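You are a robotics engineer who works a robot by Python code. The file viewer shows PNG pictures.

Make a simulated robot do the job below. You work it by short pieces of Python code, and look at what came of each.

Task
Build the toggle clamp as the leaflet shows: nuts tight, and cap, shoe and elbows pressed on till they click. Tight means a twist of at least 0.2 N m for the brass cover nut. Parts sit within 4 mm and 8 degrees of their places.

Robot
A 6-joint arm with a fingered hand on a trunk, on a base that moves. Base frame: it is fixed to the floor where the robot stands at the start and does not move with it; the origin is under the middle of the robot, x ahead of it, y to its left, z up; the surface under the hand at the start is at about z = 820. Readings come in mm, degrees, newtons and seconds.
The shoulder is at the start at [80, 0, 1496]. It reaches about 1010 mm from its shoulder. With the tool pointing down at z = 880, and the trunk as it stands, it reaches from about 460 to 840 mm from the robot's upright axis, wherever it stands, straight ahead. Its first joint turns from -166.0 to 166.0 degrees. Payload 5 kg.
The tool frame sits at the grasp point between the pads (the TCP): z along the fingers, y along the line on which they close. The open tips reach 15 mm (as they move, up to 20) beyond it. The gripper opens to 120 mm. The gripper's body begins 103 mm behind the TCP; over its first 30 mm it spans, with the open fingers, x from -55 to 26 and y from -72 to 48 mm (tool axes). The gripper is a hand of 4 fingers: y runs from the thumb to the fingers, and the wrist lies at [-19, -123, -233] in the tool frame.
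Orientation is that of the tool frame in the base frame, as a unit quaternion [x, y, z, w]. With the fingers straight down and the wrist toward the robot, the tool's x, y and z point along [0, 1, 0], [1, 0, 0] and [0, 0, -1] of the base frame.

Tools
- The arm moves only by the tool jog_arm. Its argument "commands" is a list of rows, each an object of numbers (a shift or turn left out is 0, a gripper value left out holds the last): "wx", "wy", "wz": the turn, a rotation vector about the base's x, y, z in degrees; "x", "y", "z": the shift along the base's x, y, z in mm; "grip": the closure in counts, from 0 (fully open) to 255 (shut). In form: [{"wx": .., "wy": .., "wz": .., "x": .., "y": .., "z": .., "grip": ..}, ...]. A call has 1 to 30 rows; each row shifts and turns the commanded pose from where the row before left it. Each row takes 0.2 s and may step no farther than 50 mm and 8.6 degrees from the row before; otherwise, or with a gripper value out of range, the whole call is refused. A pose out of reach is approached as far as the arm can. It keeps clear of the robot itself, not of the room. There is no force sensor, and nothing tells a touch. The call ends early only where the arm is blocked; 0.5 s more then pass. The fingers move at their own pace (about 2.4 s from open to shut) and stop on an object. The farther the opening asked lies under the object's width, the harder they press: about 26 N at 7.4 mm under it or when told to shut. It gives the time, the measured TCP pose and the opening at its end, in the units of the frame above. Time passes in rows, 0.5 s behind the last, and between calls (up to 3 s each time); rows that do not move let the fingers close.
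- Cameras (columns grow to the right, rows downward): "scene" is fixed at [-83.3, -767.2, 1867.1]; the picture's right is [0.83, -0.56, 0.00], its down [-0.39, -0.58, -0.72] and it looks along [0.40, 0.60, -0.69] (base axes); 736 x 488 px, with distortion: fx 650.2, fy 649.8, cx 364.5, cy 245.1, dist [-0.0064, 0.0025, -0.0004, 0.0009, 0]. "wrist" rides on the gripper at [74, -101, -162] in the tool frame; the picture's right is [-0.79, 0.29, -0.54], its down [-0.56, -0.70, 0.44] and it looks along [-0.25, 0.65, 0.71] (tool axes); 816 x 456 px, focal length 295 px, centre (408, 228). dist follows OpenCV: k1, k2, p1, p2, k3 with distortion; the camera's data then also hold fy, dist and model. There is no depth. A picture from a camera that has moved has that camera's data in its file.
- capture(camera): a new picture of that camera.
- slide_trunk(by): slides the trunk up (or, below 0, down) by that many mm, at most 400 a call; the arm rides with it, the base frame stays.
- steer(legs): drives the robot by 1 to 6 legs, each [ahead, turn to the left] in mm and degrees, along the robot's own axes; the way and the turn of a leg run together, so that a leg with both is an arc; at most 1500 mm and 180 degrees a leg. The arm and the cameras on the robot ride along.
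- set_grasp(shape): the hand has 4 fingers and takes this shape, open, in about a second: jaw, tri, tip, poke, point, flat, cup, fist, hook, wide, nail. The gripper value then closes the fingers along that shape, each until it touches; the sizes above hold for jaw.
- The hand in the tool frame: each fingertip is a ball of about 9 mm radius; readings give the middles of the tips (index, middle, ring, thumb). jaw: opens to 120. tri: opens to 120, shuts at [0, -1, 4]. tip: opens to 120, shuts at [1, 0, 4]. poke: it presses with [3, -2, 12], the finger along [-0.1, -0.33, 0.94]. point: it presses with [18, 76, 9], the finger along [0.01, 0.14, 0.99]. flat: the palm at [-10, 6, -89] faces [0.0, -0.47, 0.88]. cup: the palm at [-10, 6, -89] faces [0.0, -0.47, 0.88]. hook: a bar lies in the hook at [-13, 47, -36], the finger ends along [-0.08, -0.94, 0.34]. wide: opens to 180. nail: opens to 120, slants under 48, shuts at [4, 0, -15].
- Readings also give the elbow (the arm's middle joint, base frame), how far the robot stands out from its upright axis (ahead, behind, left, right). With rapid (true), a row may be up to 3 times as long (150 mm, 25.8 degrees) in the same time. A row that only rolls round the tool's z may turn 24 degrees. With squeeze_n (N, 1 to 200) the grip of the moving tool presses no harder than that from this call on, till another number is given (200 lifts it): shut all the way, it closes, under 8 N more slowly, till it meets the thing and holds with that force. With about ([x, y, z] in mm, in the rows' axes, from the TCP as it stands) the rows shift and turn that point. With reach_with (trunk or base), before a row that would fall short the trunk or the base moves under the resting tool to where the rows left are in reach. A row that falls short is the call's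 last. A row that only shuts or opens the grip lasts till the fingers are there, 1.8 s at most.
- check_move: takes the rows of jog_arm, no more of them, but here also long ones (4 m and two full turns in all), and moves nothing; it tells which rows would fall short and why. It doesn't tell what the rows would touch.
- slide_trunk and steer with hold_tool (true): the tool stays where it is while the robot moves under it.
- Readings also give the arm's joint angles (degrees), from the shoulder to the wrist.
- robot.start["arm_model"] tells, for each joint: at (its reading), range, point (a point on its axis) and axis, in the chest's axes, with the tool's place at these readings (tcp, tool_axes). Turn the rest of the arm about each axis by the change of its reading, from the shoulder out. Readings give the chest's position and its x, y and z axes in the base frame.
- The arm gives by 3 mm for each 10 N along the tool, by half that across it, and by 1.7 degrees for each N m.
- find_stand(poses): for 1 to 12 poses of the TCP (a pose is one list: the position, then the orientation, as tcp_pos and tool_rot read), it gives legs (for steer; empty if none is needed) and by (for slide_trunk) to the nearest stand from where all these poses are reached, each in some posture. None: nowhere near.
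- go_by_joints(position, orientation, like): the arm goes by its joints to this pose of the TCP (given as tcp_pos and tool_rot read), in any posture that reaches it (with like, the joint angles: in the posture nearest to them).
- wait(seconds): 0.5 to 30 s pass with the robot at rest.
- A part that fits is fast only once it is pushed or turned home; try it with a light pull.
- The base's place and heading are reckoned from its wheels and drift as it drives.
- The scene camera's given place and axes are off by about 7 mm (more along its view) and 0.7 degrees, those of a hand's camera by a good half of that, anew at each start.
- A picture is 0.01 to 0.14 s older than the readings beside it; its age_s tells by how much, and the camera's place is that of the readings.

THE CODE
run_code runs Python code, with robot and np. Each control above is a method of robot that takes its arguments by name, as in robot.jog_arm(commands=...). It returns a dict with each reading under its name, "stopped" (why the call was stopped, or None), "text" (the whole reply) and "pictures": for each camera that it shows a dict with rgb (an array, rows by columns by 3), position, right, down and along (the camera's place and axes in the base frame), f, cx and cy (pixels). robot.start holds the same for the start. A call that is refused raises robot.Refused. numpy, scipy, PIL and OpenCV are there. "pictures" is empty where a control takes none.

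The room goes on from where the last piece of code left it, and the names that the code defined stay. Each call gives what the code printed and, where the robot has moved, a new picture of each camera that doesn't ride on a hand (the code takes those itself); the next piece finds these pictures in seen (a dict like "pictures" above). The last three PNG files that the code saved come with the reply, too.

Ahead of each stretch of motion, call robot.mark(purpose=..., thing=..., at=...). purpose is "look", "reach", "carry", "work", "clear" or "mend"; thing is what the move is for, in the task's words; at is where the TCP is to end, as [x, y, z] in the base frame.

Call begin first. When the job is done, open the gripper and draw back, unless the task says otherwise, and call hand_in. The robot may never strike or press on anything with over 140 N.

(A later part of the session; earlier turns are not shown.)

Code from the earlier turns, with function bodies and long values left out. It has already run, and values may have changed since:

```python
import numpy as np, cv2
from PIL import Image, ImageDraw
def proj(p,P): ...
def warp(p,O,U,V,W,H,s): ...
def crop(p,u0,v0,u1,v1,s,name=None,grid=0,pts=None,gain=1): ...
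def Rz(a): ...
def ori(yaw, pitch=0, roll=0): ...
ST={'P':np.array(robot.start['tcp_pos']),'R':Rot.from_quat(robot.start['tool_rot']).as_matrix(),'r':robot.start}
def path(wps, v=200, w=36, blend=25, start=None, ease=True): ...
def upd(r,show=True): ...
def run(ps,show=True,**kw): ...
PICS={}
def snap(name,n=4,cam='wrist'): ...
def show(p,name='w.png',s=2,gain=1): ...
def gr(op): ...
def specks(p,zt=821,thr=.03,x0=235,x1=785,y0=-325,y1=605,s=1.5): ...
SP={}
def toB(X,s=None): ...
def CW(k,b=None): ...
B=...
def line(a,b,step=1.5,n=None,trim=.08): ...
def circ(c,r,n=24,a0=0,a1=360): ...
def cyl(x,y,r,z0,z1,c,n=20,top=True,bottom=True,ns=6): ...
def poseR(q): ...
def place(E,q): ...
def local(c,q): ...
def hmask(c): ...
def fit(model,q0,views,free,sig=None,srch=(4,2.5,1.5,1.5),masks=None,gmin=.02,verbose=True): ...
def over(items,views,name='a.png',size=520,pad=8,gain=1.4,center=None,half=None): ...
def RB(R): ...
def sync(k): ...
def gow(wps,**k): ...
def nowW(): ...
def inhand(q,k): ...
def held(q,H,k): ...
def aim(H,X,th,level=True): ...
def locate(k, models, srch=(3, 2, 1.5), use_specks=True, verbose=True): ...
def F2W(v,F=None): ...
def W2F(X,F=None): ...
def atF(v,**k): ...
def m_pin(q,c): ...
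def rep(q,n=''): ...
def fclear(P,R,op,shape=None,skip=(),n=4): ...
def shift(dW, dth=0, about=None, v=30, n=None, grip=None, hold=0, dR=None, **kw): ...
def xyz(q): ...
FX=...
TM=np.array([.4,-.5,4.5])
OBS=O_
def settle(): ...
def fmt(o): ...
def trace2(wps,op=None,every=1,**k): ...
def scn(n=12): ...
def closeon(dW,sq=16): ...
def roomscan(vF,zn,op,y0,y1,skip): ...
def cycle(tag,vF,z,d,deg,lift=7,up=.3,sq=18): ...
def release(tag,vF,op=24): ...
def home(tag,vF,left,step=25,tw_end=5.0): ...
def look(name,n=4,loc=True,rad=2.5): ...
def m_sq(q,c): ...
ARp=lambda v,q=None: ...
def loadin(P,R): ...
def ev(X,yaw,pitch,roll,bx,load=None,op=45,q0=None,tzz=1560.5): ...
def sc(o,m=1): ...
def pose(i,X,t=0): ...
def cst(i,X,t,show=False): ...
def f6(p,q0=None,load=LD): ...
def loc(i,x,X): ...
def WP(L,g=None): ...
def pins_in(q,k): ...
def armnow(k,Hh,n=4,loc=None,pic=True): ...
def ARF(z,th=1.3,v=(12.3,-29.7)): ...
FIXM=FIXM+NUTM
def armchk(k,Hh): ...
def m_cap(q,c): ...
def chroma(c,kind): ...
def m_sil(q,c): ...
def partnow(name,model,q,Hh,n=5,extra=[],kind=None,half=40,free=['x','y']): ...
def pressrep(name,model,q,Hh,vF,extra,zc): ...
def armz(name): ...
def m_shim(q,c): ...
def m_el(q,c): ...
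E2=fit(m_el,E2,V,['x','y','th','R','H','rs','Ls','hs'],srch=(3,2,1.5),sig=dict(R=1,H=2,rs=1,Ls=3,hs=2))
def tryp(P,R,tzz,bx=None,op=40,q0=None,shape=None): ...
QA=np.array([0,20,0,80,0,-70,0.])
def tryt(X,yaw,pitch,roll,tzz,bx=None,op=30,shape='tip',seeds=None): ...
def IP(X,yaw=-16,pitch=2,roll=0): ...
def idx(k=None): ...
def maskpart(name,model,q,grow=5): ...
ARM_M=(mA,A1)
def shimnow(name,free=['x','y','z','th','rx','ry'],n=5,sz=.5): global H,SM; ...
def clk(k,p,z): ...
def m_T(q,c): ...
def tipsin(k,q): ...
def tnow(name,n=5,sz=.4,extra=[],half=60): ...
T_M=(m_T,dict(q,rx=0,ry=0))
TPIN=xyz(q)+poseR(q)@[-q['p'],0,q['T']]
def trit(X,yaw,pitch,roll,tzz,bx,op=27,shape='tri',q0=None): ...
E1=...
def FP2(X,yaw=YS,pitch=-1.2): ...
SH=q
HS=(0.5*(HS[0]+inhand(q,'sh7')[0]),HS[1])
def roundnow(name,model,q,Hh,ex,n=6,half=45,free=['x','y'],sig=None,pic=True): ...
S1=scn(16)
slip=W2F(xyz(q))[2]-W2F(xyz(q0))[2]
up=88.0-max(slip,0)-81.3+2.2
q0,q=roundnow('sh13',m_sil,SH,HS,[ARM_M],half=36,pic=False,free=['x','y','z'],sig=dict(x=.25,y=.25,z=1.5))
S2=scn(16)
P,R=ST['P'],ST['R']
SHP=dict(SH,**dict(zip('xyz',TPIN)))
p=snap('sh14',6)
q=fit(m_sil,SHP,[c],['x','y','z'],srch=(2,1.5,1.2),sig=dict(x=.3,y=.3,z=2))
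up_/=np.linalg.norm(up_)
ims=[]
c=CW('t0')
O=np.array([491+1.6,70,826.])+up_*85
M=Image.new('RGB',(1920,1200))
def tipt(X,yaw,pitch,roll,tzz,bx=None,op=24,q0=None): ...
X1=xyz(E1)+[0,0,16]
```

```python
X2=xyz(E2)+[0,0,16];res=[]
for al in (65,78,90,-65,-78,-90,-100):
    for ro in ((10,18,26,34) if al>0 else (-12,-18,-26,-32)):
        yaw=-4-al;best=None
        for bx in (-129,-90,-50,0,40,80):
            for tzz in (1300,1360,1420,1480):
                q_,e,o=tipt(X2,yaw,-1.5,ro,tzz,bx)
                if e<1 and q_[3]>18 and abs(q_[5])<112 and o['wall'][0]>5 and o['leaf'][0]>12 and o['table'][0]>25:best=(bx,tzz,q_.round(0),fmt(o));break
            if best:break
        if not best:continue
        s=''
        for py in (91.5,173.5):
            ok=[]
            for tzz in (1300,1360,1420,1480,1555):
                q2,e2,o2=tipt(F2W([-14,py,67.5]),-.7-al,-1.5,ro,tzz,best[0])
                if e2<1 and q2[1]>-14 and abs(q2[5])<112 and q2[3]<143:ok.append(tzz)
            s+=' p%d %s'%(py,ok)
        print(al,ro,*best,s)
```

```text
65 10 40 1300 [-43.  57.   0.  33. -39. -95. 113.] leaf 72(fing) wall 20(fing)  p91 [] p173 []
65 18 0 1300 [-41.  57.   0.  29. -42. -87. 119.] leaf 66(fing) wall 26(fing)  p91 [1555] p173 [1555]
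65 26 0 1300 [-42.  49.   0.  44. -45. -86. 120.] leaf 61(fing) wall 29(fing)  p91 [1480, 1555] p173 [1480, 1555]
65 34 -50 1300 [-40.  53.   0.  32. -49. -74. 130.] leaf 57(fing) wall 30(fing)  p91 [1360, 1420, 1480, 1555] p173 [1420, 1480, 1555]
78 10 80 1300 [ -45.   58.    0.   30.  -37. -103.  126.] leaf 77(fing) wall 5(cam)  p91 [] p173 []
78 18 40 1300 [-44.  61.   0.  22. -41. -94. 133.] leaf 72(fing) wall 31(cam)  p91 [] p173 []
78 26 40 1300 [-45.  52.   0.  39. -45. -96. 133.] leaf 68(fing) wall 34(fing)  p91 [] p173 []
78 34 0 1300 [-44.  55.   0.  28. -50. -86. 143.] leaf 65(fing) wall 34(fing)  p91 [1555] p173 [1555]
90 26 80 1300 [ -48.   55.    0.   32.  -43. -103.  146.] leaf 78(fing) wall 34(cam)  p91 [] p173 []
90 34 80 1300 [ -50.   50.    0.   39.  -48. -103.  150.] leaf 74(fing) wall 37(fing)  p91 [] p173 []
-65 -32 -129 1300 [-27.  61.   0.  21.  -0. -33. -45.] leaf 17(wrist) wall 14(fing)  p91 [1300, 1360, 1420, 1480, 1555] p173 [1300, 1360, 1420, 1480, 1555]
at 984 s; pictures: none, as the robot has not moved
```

```python
for yaw in (95,99,102):
    q2,e2,o2=tipt(F2W([-14,91.5,69.5]),yaw,-2,0,1420);R=ori(yaw,-2);P=F2W([-14,91.5,69.5])-R@np.array(TM);print(yaw,q2.round(0),e2.round(1),fclear(P,R,12,'tip',skip=('port1',)),fclear(P,R,24,'tip',skip=('port1',),n=2))
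YE=-106.7+100
GE=xyz(E1)+[0,0,18]
def TPp(X,yaw,pitch=-2,roll=0): R=ori(yaw,pitch,roll);return (np.array(X,float)-R@np.array(TM),R)
sync('sh14');P,R=nowW()
W=[(P+[0,0,26],R),(np.array([450,-195,945.]),ori(10,-2)),TPp(GE+[-22,-2,50],YE)]
ps=trace2(W,op=30,v=[60,230,190],every=2)
```

```text
95 [ -13.   10.    0.  104.   40. -103.  -69.] 0.0 [(4.6, 'thb2', 'cover'), (6.2, 'thb2', 'nutB'), (9.0, 'idx2', 'cyl'), (15.3, 'thb1', 'handle')] [(4.4, 'thb2', 'cover'), (6.6, 'thb2', 'nutB')]
99 [ -13.   11.    0.  102.   41. -105.  -72.] 0.0 [(4.6, 'thb2', 'cover'), (7.4, 'thb2', 'nutB'), (9.0, 'idx2', 'cyl'), (15.3, 'thb1', 'handle')] [(4.4, 'thb2', 'cover'), (8.1, 'thb2', 'nutB')]
102 [ -13.   12.    0.  101.   41. -107.  -74.] 0.0 [(4.6, 'thb2', 'cover'), (8.3, 'thb2', 'nutB'), (9.0, 'idx2', 'cyl'), (15.4, 'thb1', 'handle')] [(4.4, 'thb2', 'cover'), (9.1, 'thb2', 'nutB')]
sync [0.31 0.11 0.19] [ 0.07 -0.05 -0.  ]
0 [315.  17. 929.] [ 12. -12.   0. 134.  22. -90. -31.] e0 leaf 170(fing) wall 406(fing) 
2 [321.   8. 949.] [ 14. -10.   0. 136.  22. -94. -30.] e0 leaf 175(fing) wall 400(fing) 
4 [365. -62. 949.] [ 23.  -2.   0. 128.  25. -95. -33.] e0 leaf 136(fing) wall 354(fing) 
6 [ 415. -140.  947.] [ 29.   6.   0. 117.  25. -93. -35.] e0 leaf 91(fing) wall 304(fing) 
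8 [ 469. -200.  939.] [ 31.  14.   0. 105.  24. -87. -34.] e0 leaf 54(fing) wall 250(fing) 
10 [ 538. -223.  918.] [ 28.  21.   0.  90.  18. -77. -28.] e0 leaf 53(fing) wall 182(fing) 
12 [ 602. -244.  898.] [ 26.  29.   0.  74.  14. -67. -21.] e0 leaf 63(fing) wall 117(fing) 
13 [ 613. -247.  895.] [ 26.  31.   0.  71.  13. -65. -20.] e0 leaf 65(fing) wall 105(fing)
at 984 s; pictures: none, as the robot has not moved
```

```python
YE=-9.;W[-1]=TPp(GE+[-18,0,48],YE)
robot.mark(purpose='reach',thing='blue elbow',at=list(map(float,toB(TPp(GE,YE)[0]))))
gow(W,op=30,v=[60,230,190])
upd(robot.set_grasp(shape='tip'));ST['shape']='tip'
c=look('e0',rad=3);sync('e0')
q=fit(m_el,E1,[c],['x','y','th'],srch=(2.5,1.5,1.2))
over([(m_el,q)],[c],gain=1.3,size=600,pad=25)
```

```text
sim rows 15 ikerr 0.0 {'leaf': (43, 'fing', 10), 'wall': (101, 'fing', 14), 'table': (144, 'hand', 14), 'q2': (13, 'col', 0)} q [ 24.69  31.09   0.    70.32  10.87 -63.88 -17.1 ]
t 987.3 tcp [ 614.4 -243.   893.9] err [-0.47 -0.4   1.13] [-0.15  0.22 -0.01] open 30.3 q [24.6, 31.3, 0.0, 70.4, 10.6, -64.3, -17.0] chest [-129.0, 0.9, 1420.5]  
t 988.2 tcp [ 614.5 -242.7  893.8] err [-0.37 -0.1   1.03] [-0.15  0.22 -0.01] open 111.7 q [24.6, 31.1, 0.0, 70.6, 10.6, -64.2, -17.0] chest [-128.8, 0.9, 1420.5]  
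obs {'e0': 35} rms 0.60
  e0 [-0.33  0.36 -0.25 -0.08 -0.   -0.02]
 seg 11 [ 2.94 -2.34 -0.22 -0.09]
sync [-0.84  0.58  0.56] [-0.19  0.19  0.  ]
x=635.20(0.09) y=-244.86(0.08) th=-107.86(0.50) n [65] rms 0.75
at 988 s; pictures: scene, a.png
```

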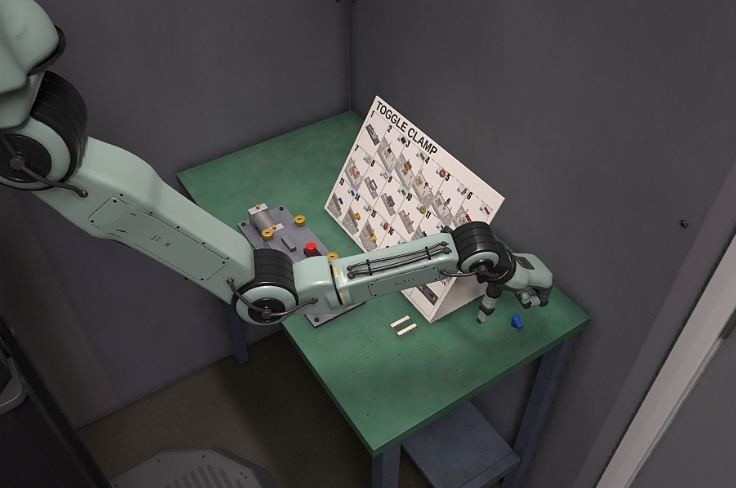

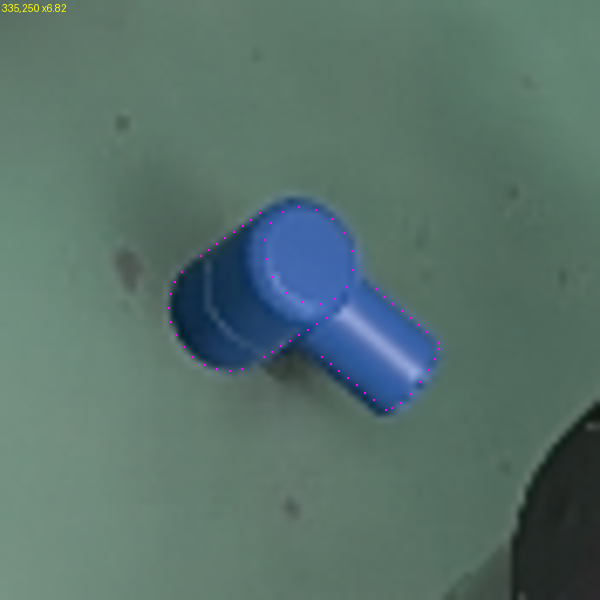

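```python
def _hit(c,X,kind):
    # does the line of sight c->X (extended) pass through the body / the spout (nominal sizes)
    d=X-c;d=d/np.linalg.norm(d,axis=1,keepdims=True);t=np.linspace(-30,30,121);Y=X[:,None]+t[None,:,None]*d[:,None]
    if kind=='spout':return ((Y[...,0]>0)&(Y[...,0]<21.8)&(np.hypot(Y[...,1],Y[...,2]-18)<6.2)).any(1)
    return ((np.hypot(Y[...,0],Y[...,1])<8.7)&(Y[...,2]>-.5)&(Y[...,2]<24.5)).any(1)
def _elpts(q,c):
    b=m_sil(dict(R=q['R'],H=q['H'],ch=q['ch']),c)
    r,L,h=q['rs'],q['Ls'],q['hs'];d=np.array([0,c[1],c[2]-18]);d=d/np.linalg.norm(d);n=np.array([0,-d[2],d[1]]);o=[]
    for s in(1,-1):o.append(line(np.array([6,0,h])+s*r*n,np.array([L-.8,0,h])+s*r*n,n=10,trim=0))
    a0=np.arctan2(d[2],d[1])+(0 if c[0]<21 else np.pi);t=a0+np.radians(np.linspace(-70,70,9));rr=r-.3
    o.append(np.c_[np.full(len(t),L),rr*np.cos(t),h+rr*np.sin(t),np.zeros(len(t)),-np.sin(t),np.cos(t)])
    return b,np.concatenate(o)
_N=dict(R=7.9,H=24,ch=1.2,rs=5.4,Ls=21.5,hs=18)
def m_e(q,c):
    b0,s0=_elpts(_N,c);b,s=_elpts(q,c)
    return np.r_[b[~_hit(c,b0[:,:3],'spout')],s[~_hit(c,s0[:,:3],'body')]]
V=[CW(k) for k in ('e0','sh0','cp1','ar0','sh1','ck4')]
E1=fit(m_e,dict(E1,**_N),V,['x','y','th','R','H','rs','Ls','hs'],srch=(2.5,1.5,1.2),sig=dict(R=1,H=2,rs=1,Ls=3,hs=2))
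for v in V:fit(m_e,E1,[v],['x','y','th'],srch=(1.5,1.2))
over([(m_e,E1)],V,gain=1.3,size=420)
```

```text
x=635.27(0.05) y=-244.89(0.04) th=-108.27(0.36) R=7.90(0.04) H=23.30(0.16) rs=5.31(0.04) Ls=21.00(0.06) hs=17.91(0.16) n [62, 61, 62, 58, 53, 51] rms 0.65
x=635.30(0.08) y=-245.03(0.08) th=-108.94(0.47) n [62] rms 0.54
x=635.31(0.08) y=-244.88(0.06) th=-108.72(0.42) n [61] rms 0.51
x=635.22(0.13) y=-245.36(0.12) th=-107.96(0.87) n [61] rms 0.69
x=635.37(0.08) y=-244.70(0.07) th=-107.92(0.44) n [57] rms 0.41
x=635.20(0.05) y=-244.81(0.05) th=-107.92(0.35) n [53] rms 0.53
x=635.29(0.12) y=-245.03(0.09) th=-108.33(0.61) n [56] rms 0.71
at 988 s; pictures: a.png
```

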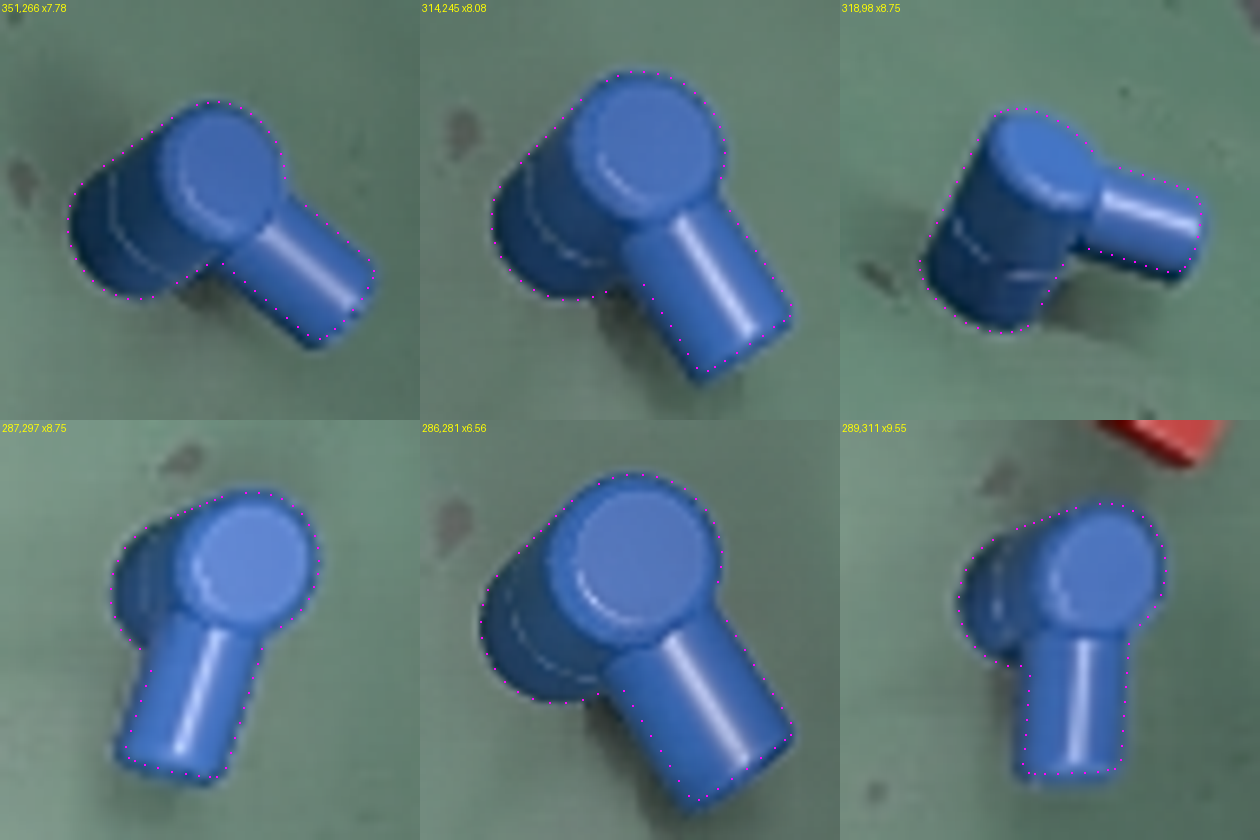

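```python
E1.update(rs=5.5,Ls=21.3);YE=-10.5;GE=xyz(E1)+[0,0,18]
W=[TPp(GE+[-4,0,26],YE)+(gr(26),),TPp(GE+[0,0,12],YE)+(gr(26),)]
gow(W,op=40,v=[22,22],squeeze_n=12,hold=1)
c=look('e1',rad=2);sync('e1');q=fit(m_e,E1,[c],['x','y','th'],srch=(2,1.5,1.2));print(ST['r']['fingertips']);print(tipsin('e1',dict(q,th=YE))[[0,2]])
over([(m_e,q)],[c],gain=1.3,size=600,pad=35)
```

```text
sim rows 13 ikerr 0.0 {'leaf': (48, 'cam', 11), 'wall': (81, 'fing', 12), 'table': (108, 'hand', 11), 'q2': (56, 'col', 0)} q [ 23.66  33.65   0.    59.85   9.94 -55.65 -15.9 ]
t 991.0 tcp [ 635.2 -242.8  857.3] err [ 2.07 -0.16  0.53] [ 0.14 -0.45  0.03] open 25.1 q [23.8, 33.8, 0.0, 59.6, 10.3, -55.2, -16.1] chest [-128.7, 0.8, 1420.5]  
obs {'e1': 33} rms 0.60
  e1 [-0.04  0.68 -1.61 -0.05  0.01 -0.01]
 seg 11 [ 2.94 -2.34 -0.22 -0.09]
sync [ 1.07 -0.5  -0.09] [-0.   -0.37 -0.02]
x=635.31(0.09) y=-245.02(0.12) th=-112.62(5.77) n [27] rms 0.42
[[1.5, 22.4, 5.5], [-11.4, -3.8, -54.9], [-33.1, -8.0, -65.0], [-0.4, -23.2, 3.8]]
[[ 24.04   0.92  29.85]
 [-21.6   -0.96  29.67]]
at 991 s; pictures: scene, a.png
```

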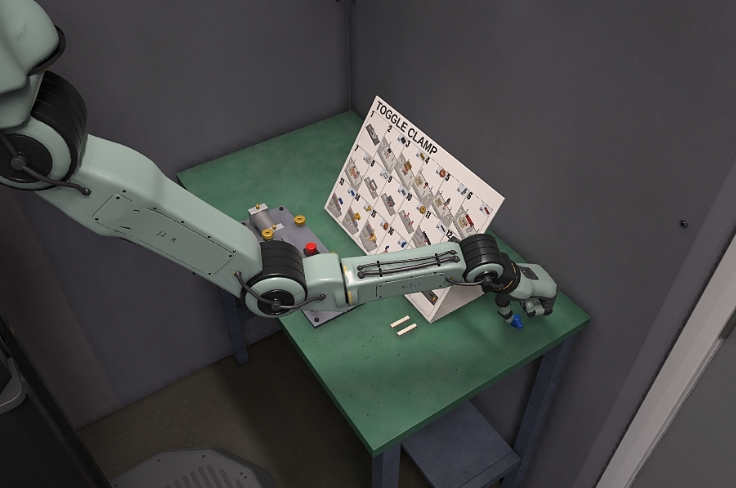

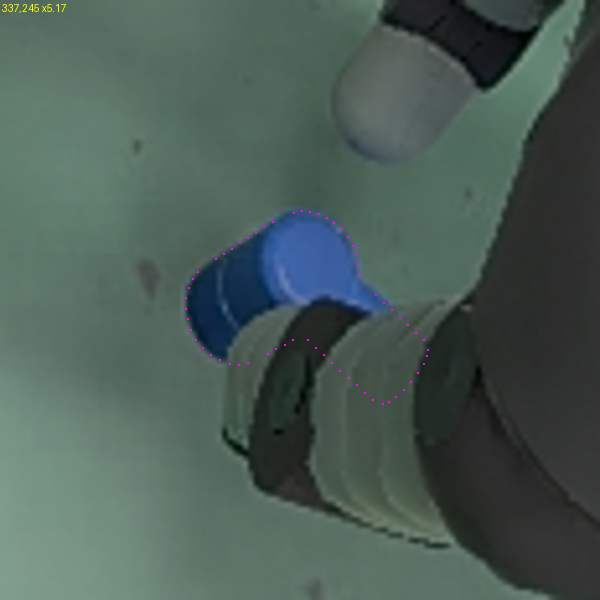

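```python
E1.update(x=(E1['x']+q['x'])/2,y=(E1['y']+q['y'])/2)
P,R=nowW();dW=Rz(YE)@[-1.2,0,0]
run(path([(toB(P+dW+[0,0,-4]),RB(R)),(toB(P+dW+[0,0,-12]),RB(R))],v=[25,25]))
c=look('e2',rad=2);q=fit(m_e,E1,[c],['x','y','th'],srch=(2,1.5,1.2),sig=dict(th=.5));print(tipsin('e2',dict(q,th=YE))[[0,2]])
over([(m_e,q)],[c],gain=1.3,size=600,pad=30)
```

```text
t 992.3 tcp [ 634.3 -244.5  843.6] err [ 1.28 -1.57 -1.08] [ 0.15 -0.09  0.05] open 25.1 q [23.8, 33.7, 0.0, 57.6, 10.6, -53.1, -16.7] chest [-128.9, 0.9, 1420.5]  
obs {'e2': 29} rms 0.60
  e2 [-0.81  0.15  0.04  0.01 -0.05 -0.01]
 seg 11 [ 2.94 -2.34 -0.22 -0.09]
x=635.18(0.09) y=-245.07(0.08) th=-108.27(0.50) n [28] rms 0.62
[[ 22.35   0.62  16.72]
 [-23.28  -1.3   16.57]]
at 992 s; pictures: scene, a.png
```

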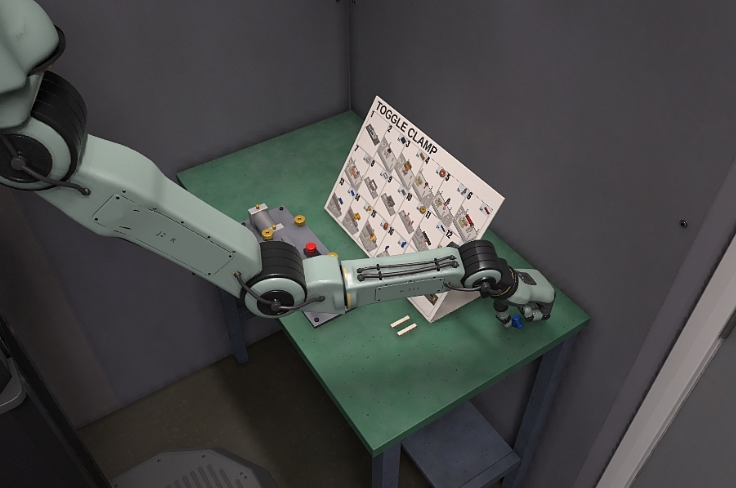

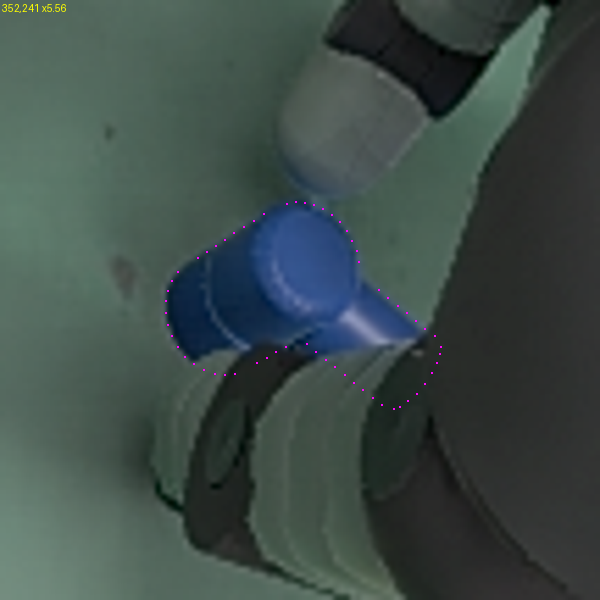

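```python
closeon(Rz(YE)@[.45,.3,.9],sq=10);settle()
c=look('e3',rad=2);q=fit(m_e,E1,[c],['x','y','th','rx','ry'],srch=(2,1.5,1.2),sig=dict(th=2,rx=2,ry=2));print(tipsin('e3',dict(q,th=YE,rx=0,ry=0))[[0,2]],ST['r']['fingertips'])
over([(m_e,q)],[c,scn(12)],gain=1.3,size=650,half=36)
```

```text
closed op 13.5 [[2.0, 12.2, 5.3], [-11.0, -3.5, -62.5], [-32.8, -8.3, -70.2], [-0.5, -15.7, 3.5]] err [-0.2 -0.5 -0.7] lag [ 0.15 -0.09  0.05]
t 994.2 tcp [ 633.4 -243.2  845. ] err [-0.12 -0.49 -0.58] [ 0.15 -0.09  0.05] open 13.4 q [23.7, 33.7, 0.0, 57.7, 10.5, -53.2, -16.5] chest [-128.9, 0.9, 1420.5]  
obs {'e3': 35} rms 0.60
  e3 [-1.26 -0.11  0.28 -0.01 -0.14  0.  ]
 seg 11 [ 2.94 -2.34 -0.22 -0.09]
x=636.29(0.23) y=-245.53(0.14) th=-108.24(2.00) rx=1.09(1.36) ry=0.68(0.84) n [17] rms 0.44
[[ 11.6    2.13  18.07]
 [-16.35  -0.38  18.73]] [[2.0, 12.2, 5.3], [-10.8, -3.6, -67.5], [-33.0, -7.0, -75.9], [-0.5, -15.7, 3.5]]
at 994 s; pictures: scene, a.png
```

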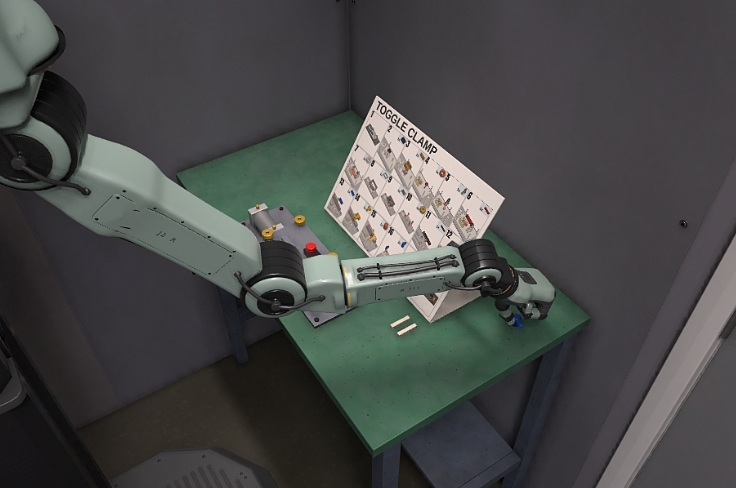

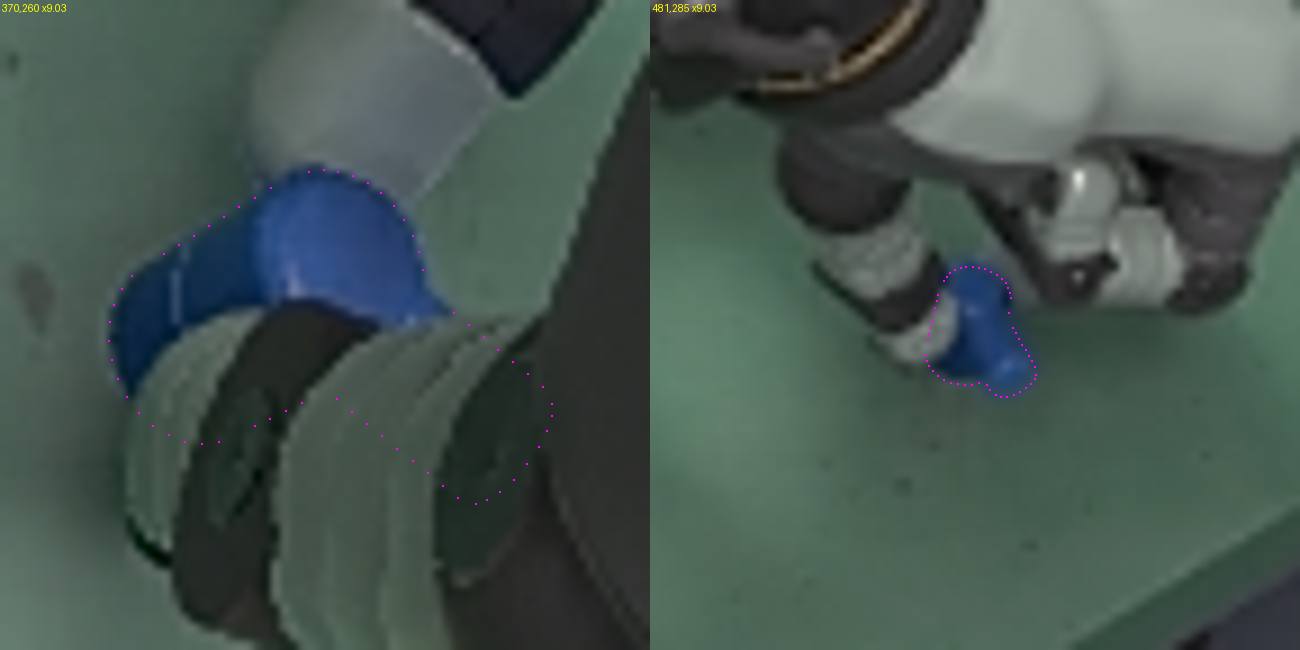

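```python
Eq=fit(m_e,E1,[c],['x','y'],srch=(2,1.5,1.2));HE=inhand(Eq,'e3');print(HE[0]);sync('e3');P,R=nowW()
PORT1=np.array([-14,91.5,51.5]);PORT2=np.array([-14,173.5,51.5])
Pt,Rt=aim(HE,F2W(PORT1+[0,0,19]),FX['th'])
robot.mark(purpose='carry',thing='blue elbow',at=list(map(float,toB(Pt+[0,0,-19]))))
gow([(P+[0,0,10],R),(P+[-14,0,32],R)],op=14,v=[35,80])
c=look('e4',rad=2);q0=held(Eq,HE,'e4');q=fit(m_e,q0,[c],['x','y','rx','ry'],srch=(2,1.5,1.2),sig=dict(x=1,y=1,rx=2,ry=2));print(inhand(q,'e4')[0],ST['r']['fingertips'])
over([(m_e,q)],[c,scn(12)],gain=1.3,size=600,half=36)
W=[(np.array([470,-215,935.]),ori(18,-2)),(np.array([400,-20,958.]),ori(55,-2)),(Pt+[12,-45,22],ori(90,-2)),(Pt,Rt)]
ps=trace2(W,op=14,v=[200,200,170,70],every=2)
```

```text
x=636.12(0.15) y=-245.60(0.10) n [16] rms 0.41
[-0.3  -0.28 22.87]
sync [-0.41  0.14 -0.46] [ 0.17 -0.    0.03]
sim rows 5 ikerr 0.0 {'leaf': (44, 'cam', 0), 'wall': (88, 'fing', 0), 'table': (99, 'hand', 0), 'q2': (56, 'col', 4)} q [ 24.32  31.15   0.    67.45  10.16 -60.51 -15.64]
t 995.6 tcp [ 620.5 -243.   877.5] err [ 1.39 -0.4   0.38] [-0.19 -0.23 -0.15] open 12.5 q [24.3, 31.2, 0.0, 67.6, 10.0, -60.4, -15.6] chest [-128.9, 0.9, 1420.5]  
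obs {'e4': 35} rms 0.60
  e4 [-0.44 -0.03 -0.91 -0.03 -0.03 -0.06]
 seg 11 [ 2.94 -2.34 -0.22 -0.09]
x=622.54(0.21) y=-245.18(0.14) rx=0.90(1.33) ry=0.51(0.84) n [17] rms 0.38
[ 0.01  0.02 22.89] [[2.0, 12.2, 5.3], [-10.6, -2.2, -68.6], [-31.5, -4.8, -76.6], [-0.5, -15.7, 3.5]]
0 [ 609. -243.  882.] [ 25.  30.   0.  71.  12. -63. -19.] e0 leaf 60(fing) wall 114(fing) 
2 [ 543. -230.  907.] [ 29.  23.   0.  86.  21. -76. -33.] e0 leaf 56(hand) wall 182(fing) 
4 [ 475. -208.  933.] [ 34.  18.   0.  99.  30. -90. -45.] e0 leaf 56(fing) wall 251(hand) 
6 [ 443. -141.  944.] [ 30.  14.   0. 106.  34. -98. -51.] e0 leaf 72(fing) wall 278(hand) 
8 [417. -66. 953.] [  24.   11.    0.  112.   38. -104.  -55.] e0 leaf 98(fing) wall 302(hand) 
10 [395.   3. 955.] [  17.    9.    0.  115.   40. -108.  -58.] e0 leaf 118(fing) wall 325(hand) 
12 [380.  70. 949.] [   9.    9.    0.  114.   41. -109.  -60.] e0 leaf 130(fing) wall 342(hand) 
14 [366. 134. 942.] [  -0.    9.    0.  113.   41. -109.  -63.] e0 leaf 143(fing) wall 360(hand) 
16 [354. 188. 934.] [  -8.   10.    0.  109.   41. -109.  -65.] e0 leaf 153(fing) wall 363(wrist) 
18 [347. 212. 923.] [ -11.   11.    0.  107.   41. -107.  -67.] e0 leaf 154(fing) wall 340(fing) 
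20 [344. 227. 915.] [ -13.   11.    0.  105.   41. -107.  -68.] e0 leaf 155(fing) wall 326(fing)
at 996 s; pictures: scene, a.png
```

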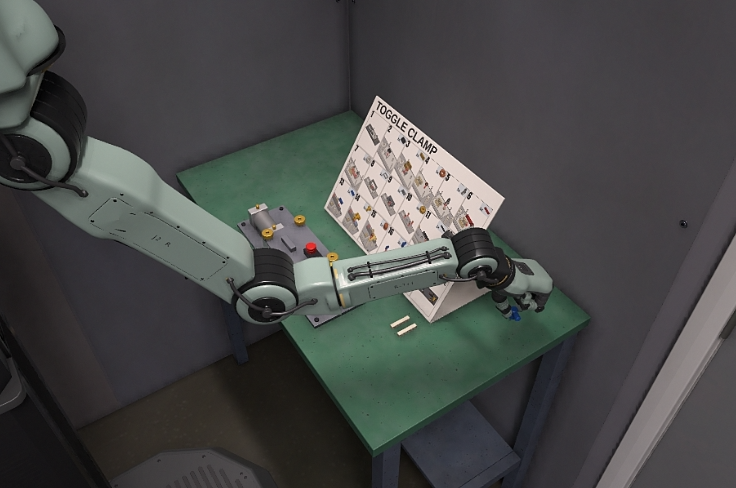

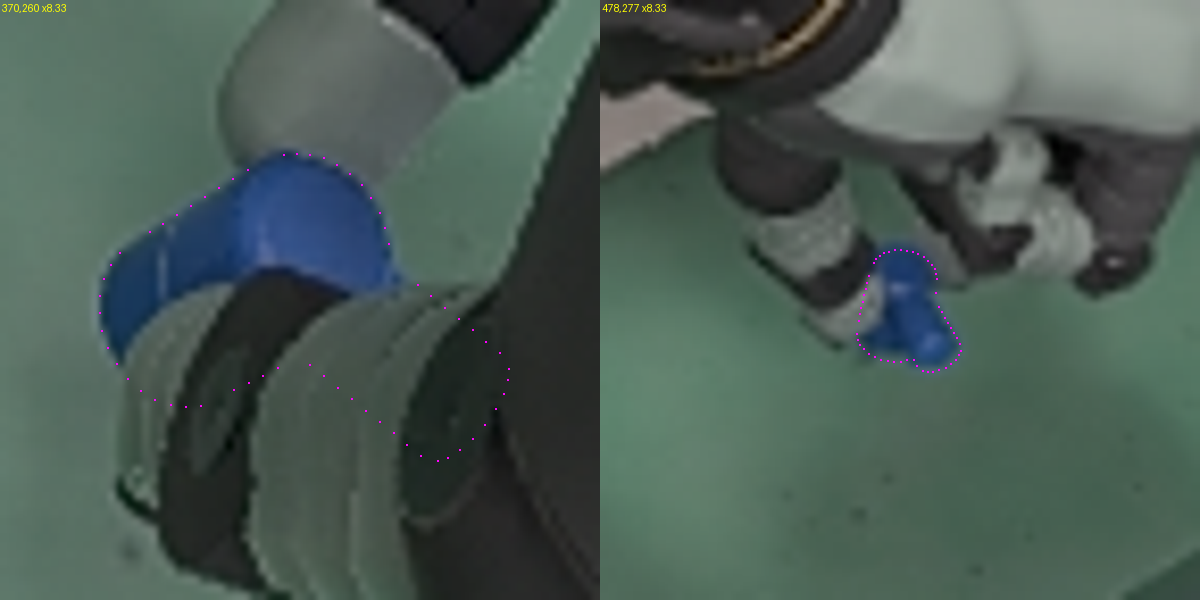

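```python
gow(W,op=14,v=[200,200,170,70],hold=1)
PORTS=[(m_pin,atF(PORT1,r=3.8,h=10.5,ch=2,cr=1)),(m_pin,atF(PORT2,r=3.8,h=10.5,ch=2,cr=1))]
c=look('e5',rad=3,n=6);show(c,'w.png',2,gain=1.1)
```

```text
sim rows 22 ikerr 0.0 {'leaf': (50, 'fing', 3), 'wall': (114, 'fing', 0), 'table': (134, 'hand', 0), 'q2': (34, 'col', 13)} q [ -12.97   10.95    0.    105.2    41.14 -106.56  -68.36]
t 1000.2 tcp [340.1 229.8 914.7] err [-0.28  0.71 -0.99] [-0.11 -0.38 -0.2 ] open 12.4 q [-13.0, 10.8, 0.0, 105.6, 40.9, -106.3, -68.4] chest [-129.0, 1.0, 1420.5]  
obs {'e5': 38} rms 0.60
  e5 [-0.93 -0.27 -0.05 -0.18 -0.06  0.22]
 seg 11 [ 2.94 -2.34 -0.22 -0.09]
at 1000 s; pictures: scene, w.png
```

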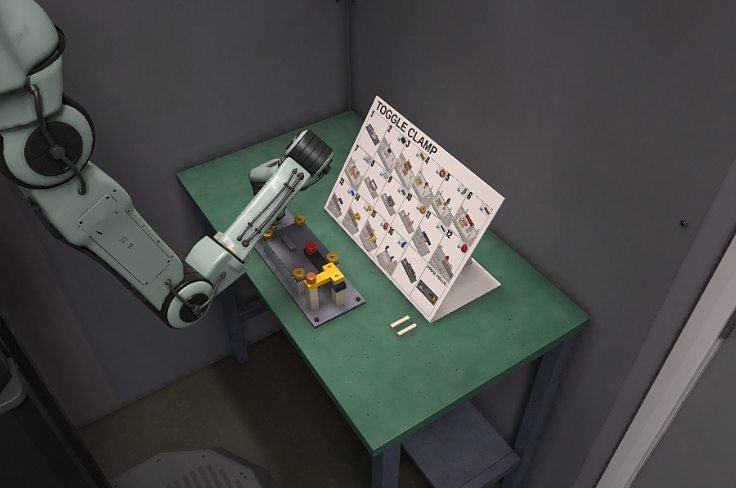

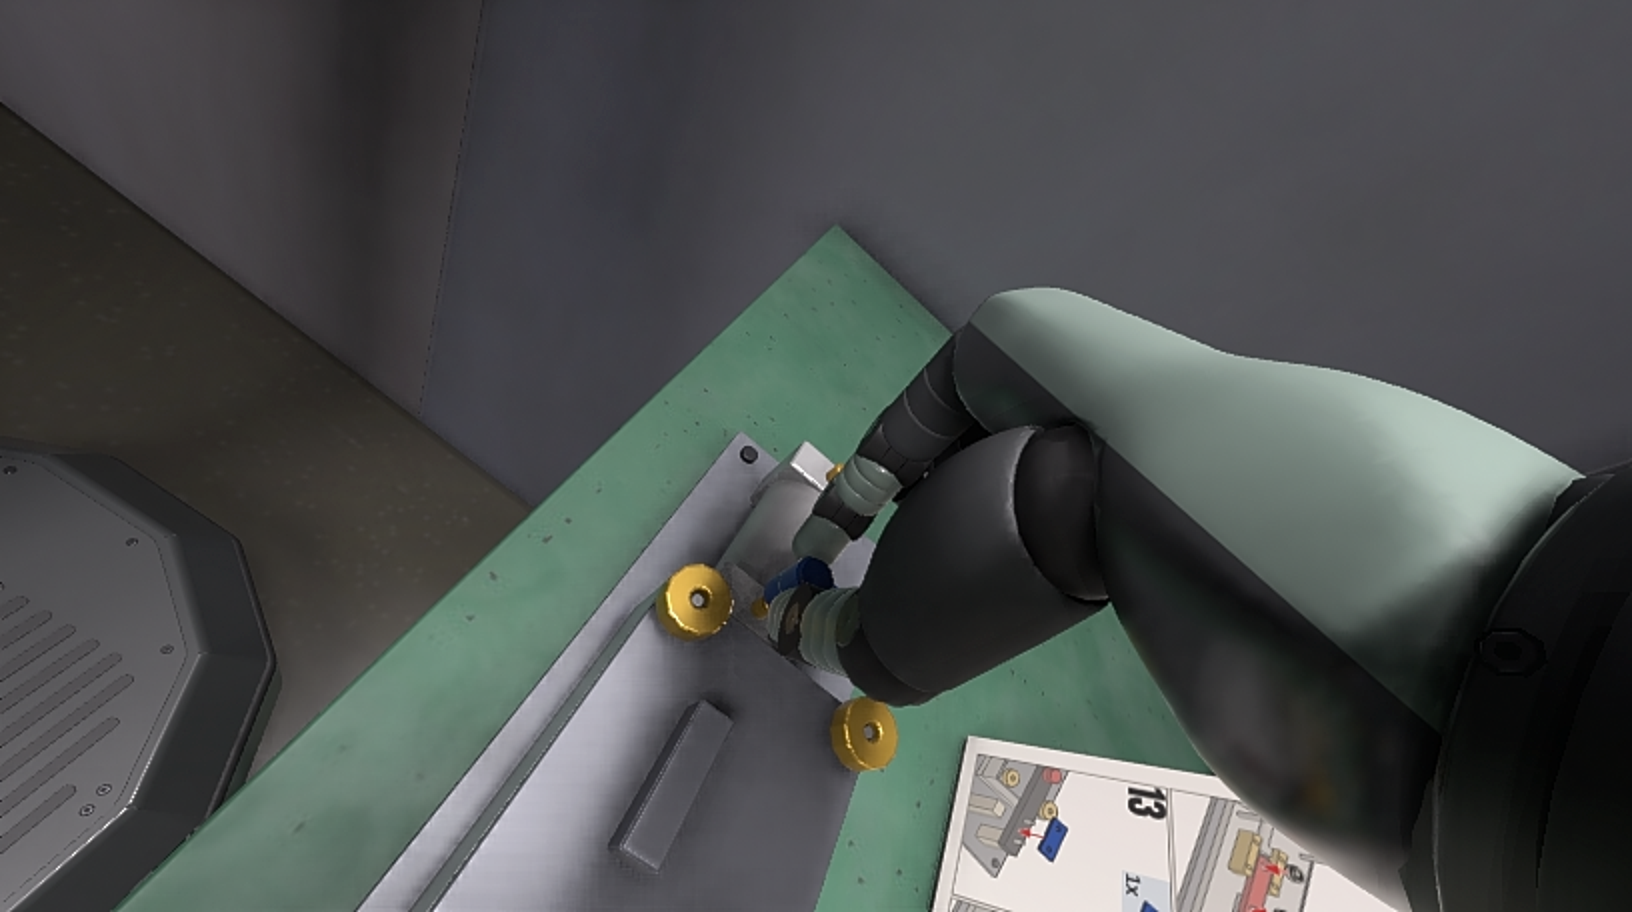

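```python
def best_views(X,n=6,pref=None):
    L=[]
    for k in PICS:
        if k not in B['d'] or not (k.startswith(pref) if pref else True):continue
        cc=CW(k);u=proj(cc,X);dd_=np.linalg.norm(cc['position']-X)
        if (X-cc['position'])@cc['along']>0 and 25<u[0]<790 and 25<u[1]<430 and not hmask(cc)[int(u[1])-14:int(u[1])+14,int(u[0])-14:int(u[0])+14].any():L.append((round(float(dd_)),k,round(float(np.degrees(np.arctan2(*(cc['position']-X)[[1,0]]))))))
    L.sort();out=[]
    for l in L:
        if all(abs((l[2]-o[2]+180)%360-180)>18 for o in out):out.append(l)
    return out[:n]
BV1=best_views(F2W(PORT1+[0,0,5]));BV2=best_views(F2W(PORT2+[0,0,5]));print(BV1,BV2)
def m_port(q,c): return np.r_[cyl(0,0,q['r'],0,q['h']-q['ch'],c,n=16,top=False,ns=8),circ((0,0,q['h']),q['rt'],12,np.degrees(np.arctan2(c[1],c[0]))+110,np.degrees(np.arctan2(c[1],c[0]))+250)]
p1=atF(PORT1,r=3.8,h=10.5,ch=2.5,rt=2.8);p2=atF(PORT2,r=3.8,h=10.5,ch=2.5,rt=2.8)
over([(m_port,p1)],[CW(k) for _,k,_ in BV1],'a.png',size=380,gain=1.3)
over([(m_port,p2)],[CW(k) for _,k,_ in BV2],'b.png',size=380,gain=1.3)
```

```text
[(183, 'ga11', -173), (186, 'n2i2', -115), (192, 'cp9', 154), (200, 'n4i', 109), (204, 'n3j6', 41), (206, 'n1k7', -152)] [(178, 'n4A0', 137), (181, 'n3j4', 31), (182, 'n4i', 179), (194, 'n4t2', -148), (258, 'n3i3', -60), (265, 'r2n', -124)]
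at 1000 s; pictures: a.png, b.png
```

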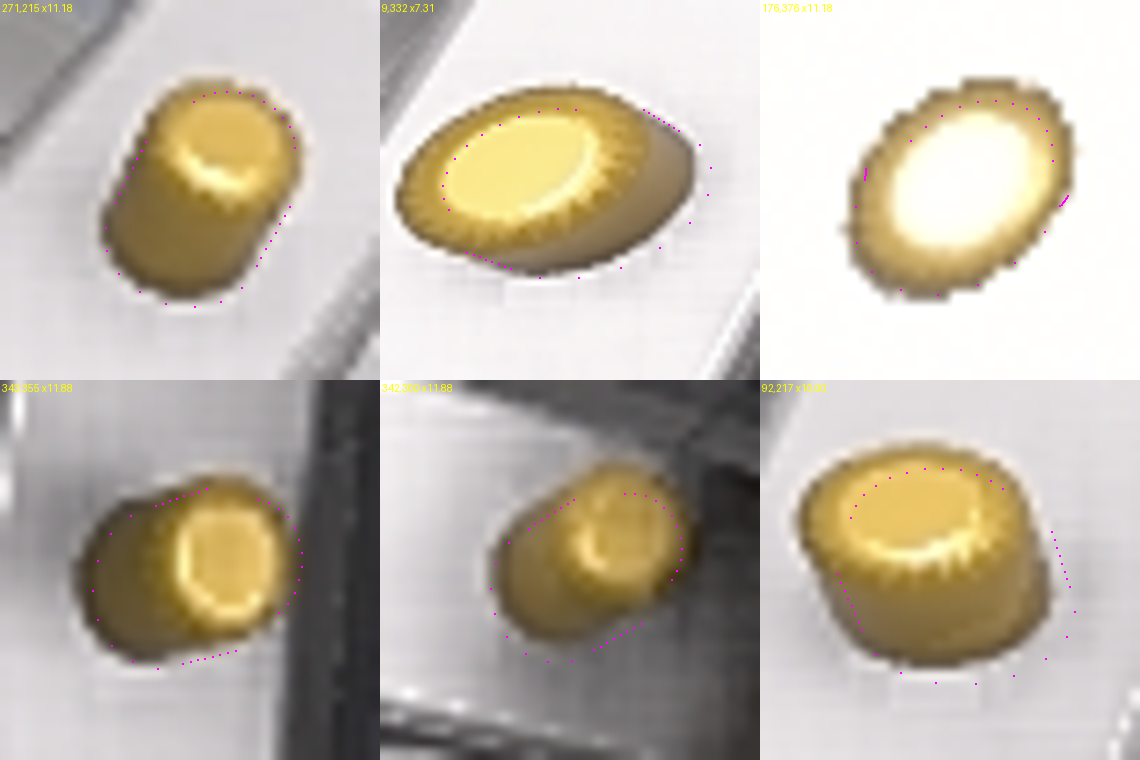

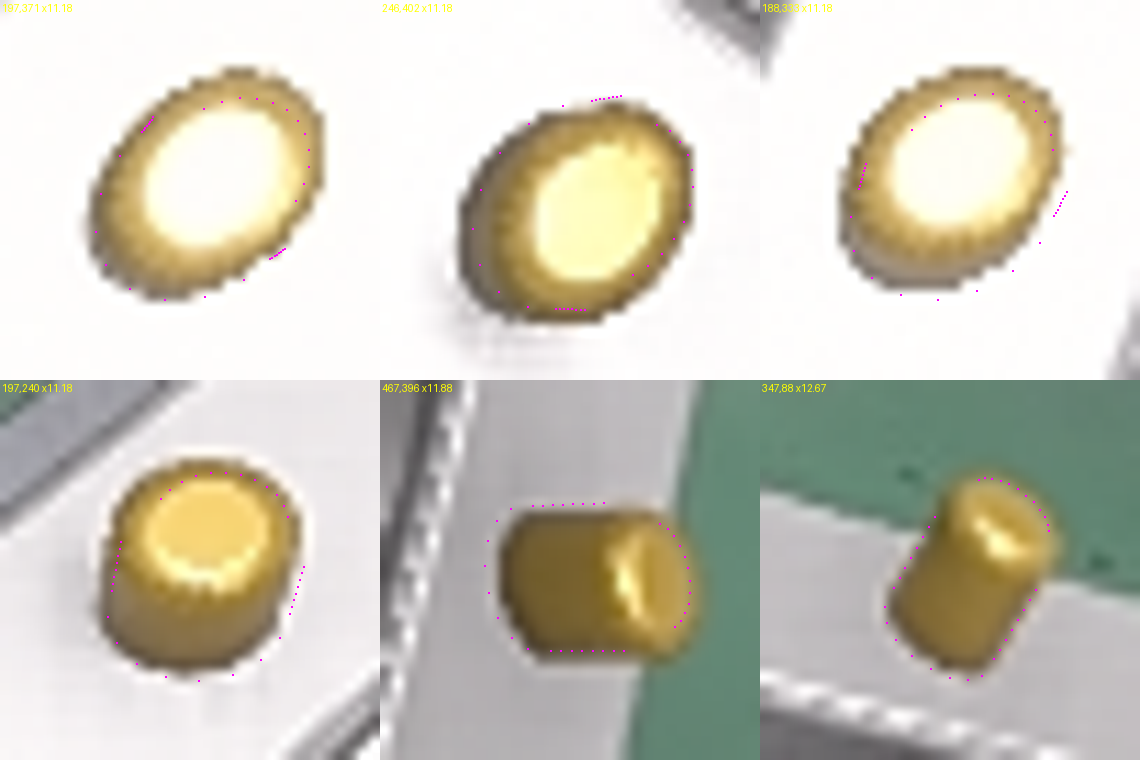

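```python
pp=[]
for p_,BV in ((p1,BV1),(p2,BV2)):
    q_=fit(m_sil,dict(x=p_['x'],y=p_['y'],z=p_['z'],th=0,R=3.85,H=10.5,ch=1.0),[CW(k) for _,k,_ in BV],['x','y','z','R','H'],srch=(3,2,1.5,1.2),sig=dict(z=1));rep(q_);pp.append(q_)
def enow(name,Eq,HE,port,n=6,new=True,free=['x','y','rx','ry'],sig=None,half=42,ex=[],scene=False,gain=1.9):
    if new:p=snap(name,n);p['seg']=ST['seg'];SP[name]=specks(CW(name),B['tz'],thr=.02)
    maskpart(name,m_e,held(Eq,HE,name),7);c=locate(name,FIXM+ex)
    if name in SP and new:SP.pop(name)
    q0=held(Eq,HE,name);rep(q0,'held')
    q=fit(m_e,q0,[c],free,srch=(2,1.5,1.2),sig=sig or dict(x=1,y=1,z=1,th=3,rx=2,ry=2),gmin=.012);rep(q,'seen')
    P,R=nowW();print('top',W2F(xyz(q)+poseR(q)@[0,0,20]),'cmd',W2F(P+R@HE[0]),'tips',ST['r']['fingertips'][0],ST['r']['fingertips'][3])
    over([(m_e,q),(m_sil,port)],[c]+([scn(12)] if scene else []),gain=gain,size=750,center=xyz(q)+[0,0,6],half=half)
    return q0,q
q0,q=enow('e5',Eq,HE,pp[0],new=False)
```

```text
x=343.71(0.02) y=227.89(0.02) z=875.29(0.11) R=3.96(0.02) H=8.51(0.15) n [45, 41, 46, 42, 31, 44] rms 0.99
 F [-13.95  91.87  53.18] th 0.7 rx 0.0 ry 0.0
x=344.83(0.02) y=310.04(0.02) z=873.98(0.09) R=3.95(0.01) H=9.42(0.12) n [46, 46, 46, 46, 46, 46] rms 0.80
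 F [-13.8  174.02  51.88] th 0.7 rx 0.0 ry 0.0
locate e5 [-0.2  -1.17  0.04 -0.32 -0.22  0.21] n 308 58 rms 0.63
held F [-13.5   91.55  69.97] th -0.4 rx -0.3 ry -0.3
x=344.14(0.16) y=226.81(0.22) rx=0.08(1.86) ry=-0.11(1.20) n [15] rms 0.54
seen F [-13.51  90.8   69.97] th -0.4 rx 0.1 ry -0.1
top [-13.55  90.77  89.97] cmd [-14.   91.5  70.5] tips [2.0, 12.2, 5.3] [-0.5, -15.7, 3.5]
at 1000 s; pictures: a.png
```

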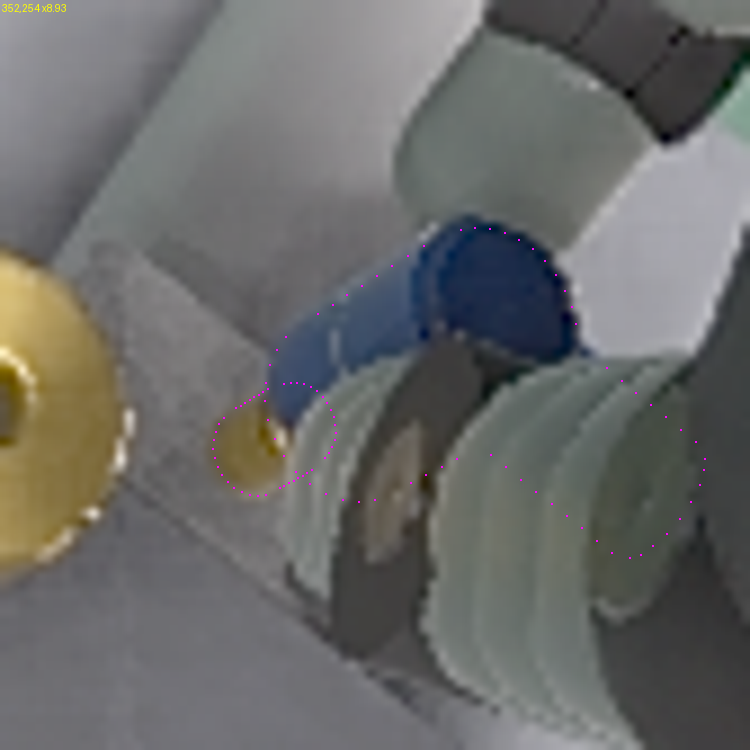

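```python
PORT1=np.array([-13.97,91.95,52.]);PORT2=np.array([-13.9,174.0,52.])
pp=[atF(P_,R=3.95,H=9.3,ch=1.) for P_ in (PORT1,PORT2)]
def enow(name,Eq,HE,port,n=6,new=True,free=['x','y','rx','ry'],sig=None,half=36,ex=[],scene=False,gain=1.9):
    if new:p=snap(name,n);p['seg']=ST['seg'];SP[name]=specks(CW(name),B['tz'],thr=.02)
    maskpart(name,m_e,held(Eq,HE,name),7);c=locate(name,FIXM+ex)
    q0=held(Eq,HE,name);rep(q0,'held');cb=chroma(c,'blue')
    q=fit(m_e,q0,[cb],free,srch=(2,1.5,1.2),sig=sig or dict(x=1,y=1,z=1,th=3,rx=2,ry=2),gmin=.012);rep(q,'seen')
    P,R=nowW();print('top',W2F(xyz(q)+poseR(q)@[0,0,20]),'inhand',inhand(q,name)[0],'cmd',W2F(P+R@HE[0]),'tips',ST['r']['fingertips'][0],ST['r']['fingertips'][3])
    over([(m_e,q),(m_sil,port)],[c,cb]+([scn(12)] if scene else []),gain=gain,size=600,center=xyz(q)+[0,0,8],half=half)
    return q0,q
for k in ('e3','e4','e5'):
    q_=fit(m_e,held(Eq,HE,k),[chroma(CW(k),'blue')],['x','y','rx','ry'],srch=(2,1.5,1.2),sig=dict(x=1,y=1,rx=2,ry=2),gmin=.012,verbose=False);print(k,inhand(q_,k)[0],round(q_['rx'],1),round(q_['ry'],1))
HE=(np.array([-.15,-.15,22.88]),HE[1]);q0=held(Eq,HE,'e5');sync('e5')
shift(F2W(PORT1+[0,0,11.8])-xyz(q0),dR=Rz(FX['th'])@poseR(q0).T,about=xyz(q0),v=22,hold=1)
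q0,q=enow('e6',Eq,HE,pp[0])
```

```text
e3 [-0.62 -0.16 22.87] 1.4 -0.0
e4 [-0.39 -0.05 22.88] 1.5 0.2
e5 [-0.99  0.09 22.88] 0.8 1.0
sync [ 0.36  0.17 -0.53] [-0.32 -0.34 -0.43]
t 1000.9 tcp [341.1 229.6 907.7] err [ 0.52  0.17 -1.29] [ 0.1  -0.14  0.38] open 10.0 q [-12.9, 10.7, 0.0, 104.4, 41.2, -105.9, -69.4] chest [-128.8, 1.1, 1420.5]  
locate e6 [-1.62 -1.99 -1.28 -0.1  -0.04  0.05] n 308 56 rms 0.68
held F [-13.51  92.    64.03] th 0.3 rx 0.0 ry -0.1
x=344.93(0.17) y=227.79(0.29) rx=-0.21(1.88) ry=-0.44(1.21) n [14] rms 0.76
seen F [-12.73  91.78  64.03] th 0.3 rx -0.2 ry -0.4
top [-12.88  91.85  84.03] inhand [-0.89 -0.48 22.86] cmd [-13.97  91.95  63.8 ] tips [2.0, 13.8, 4.8] [2.0, -14.6, 3.4]
at 1001 s; pictures: scene, a.png
```

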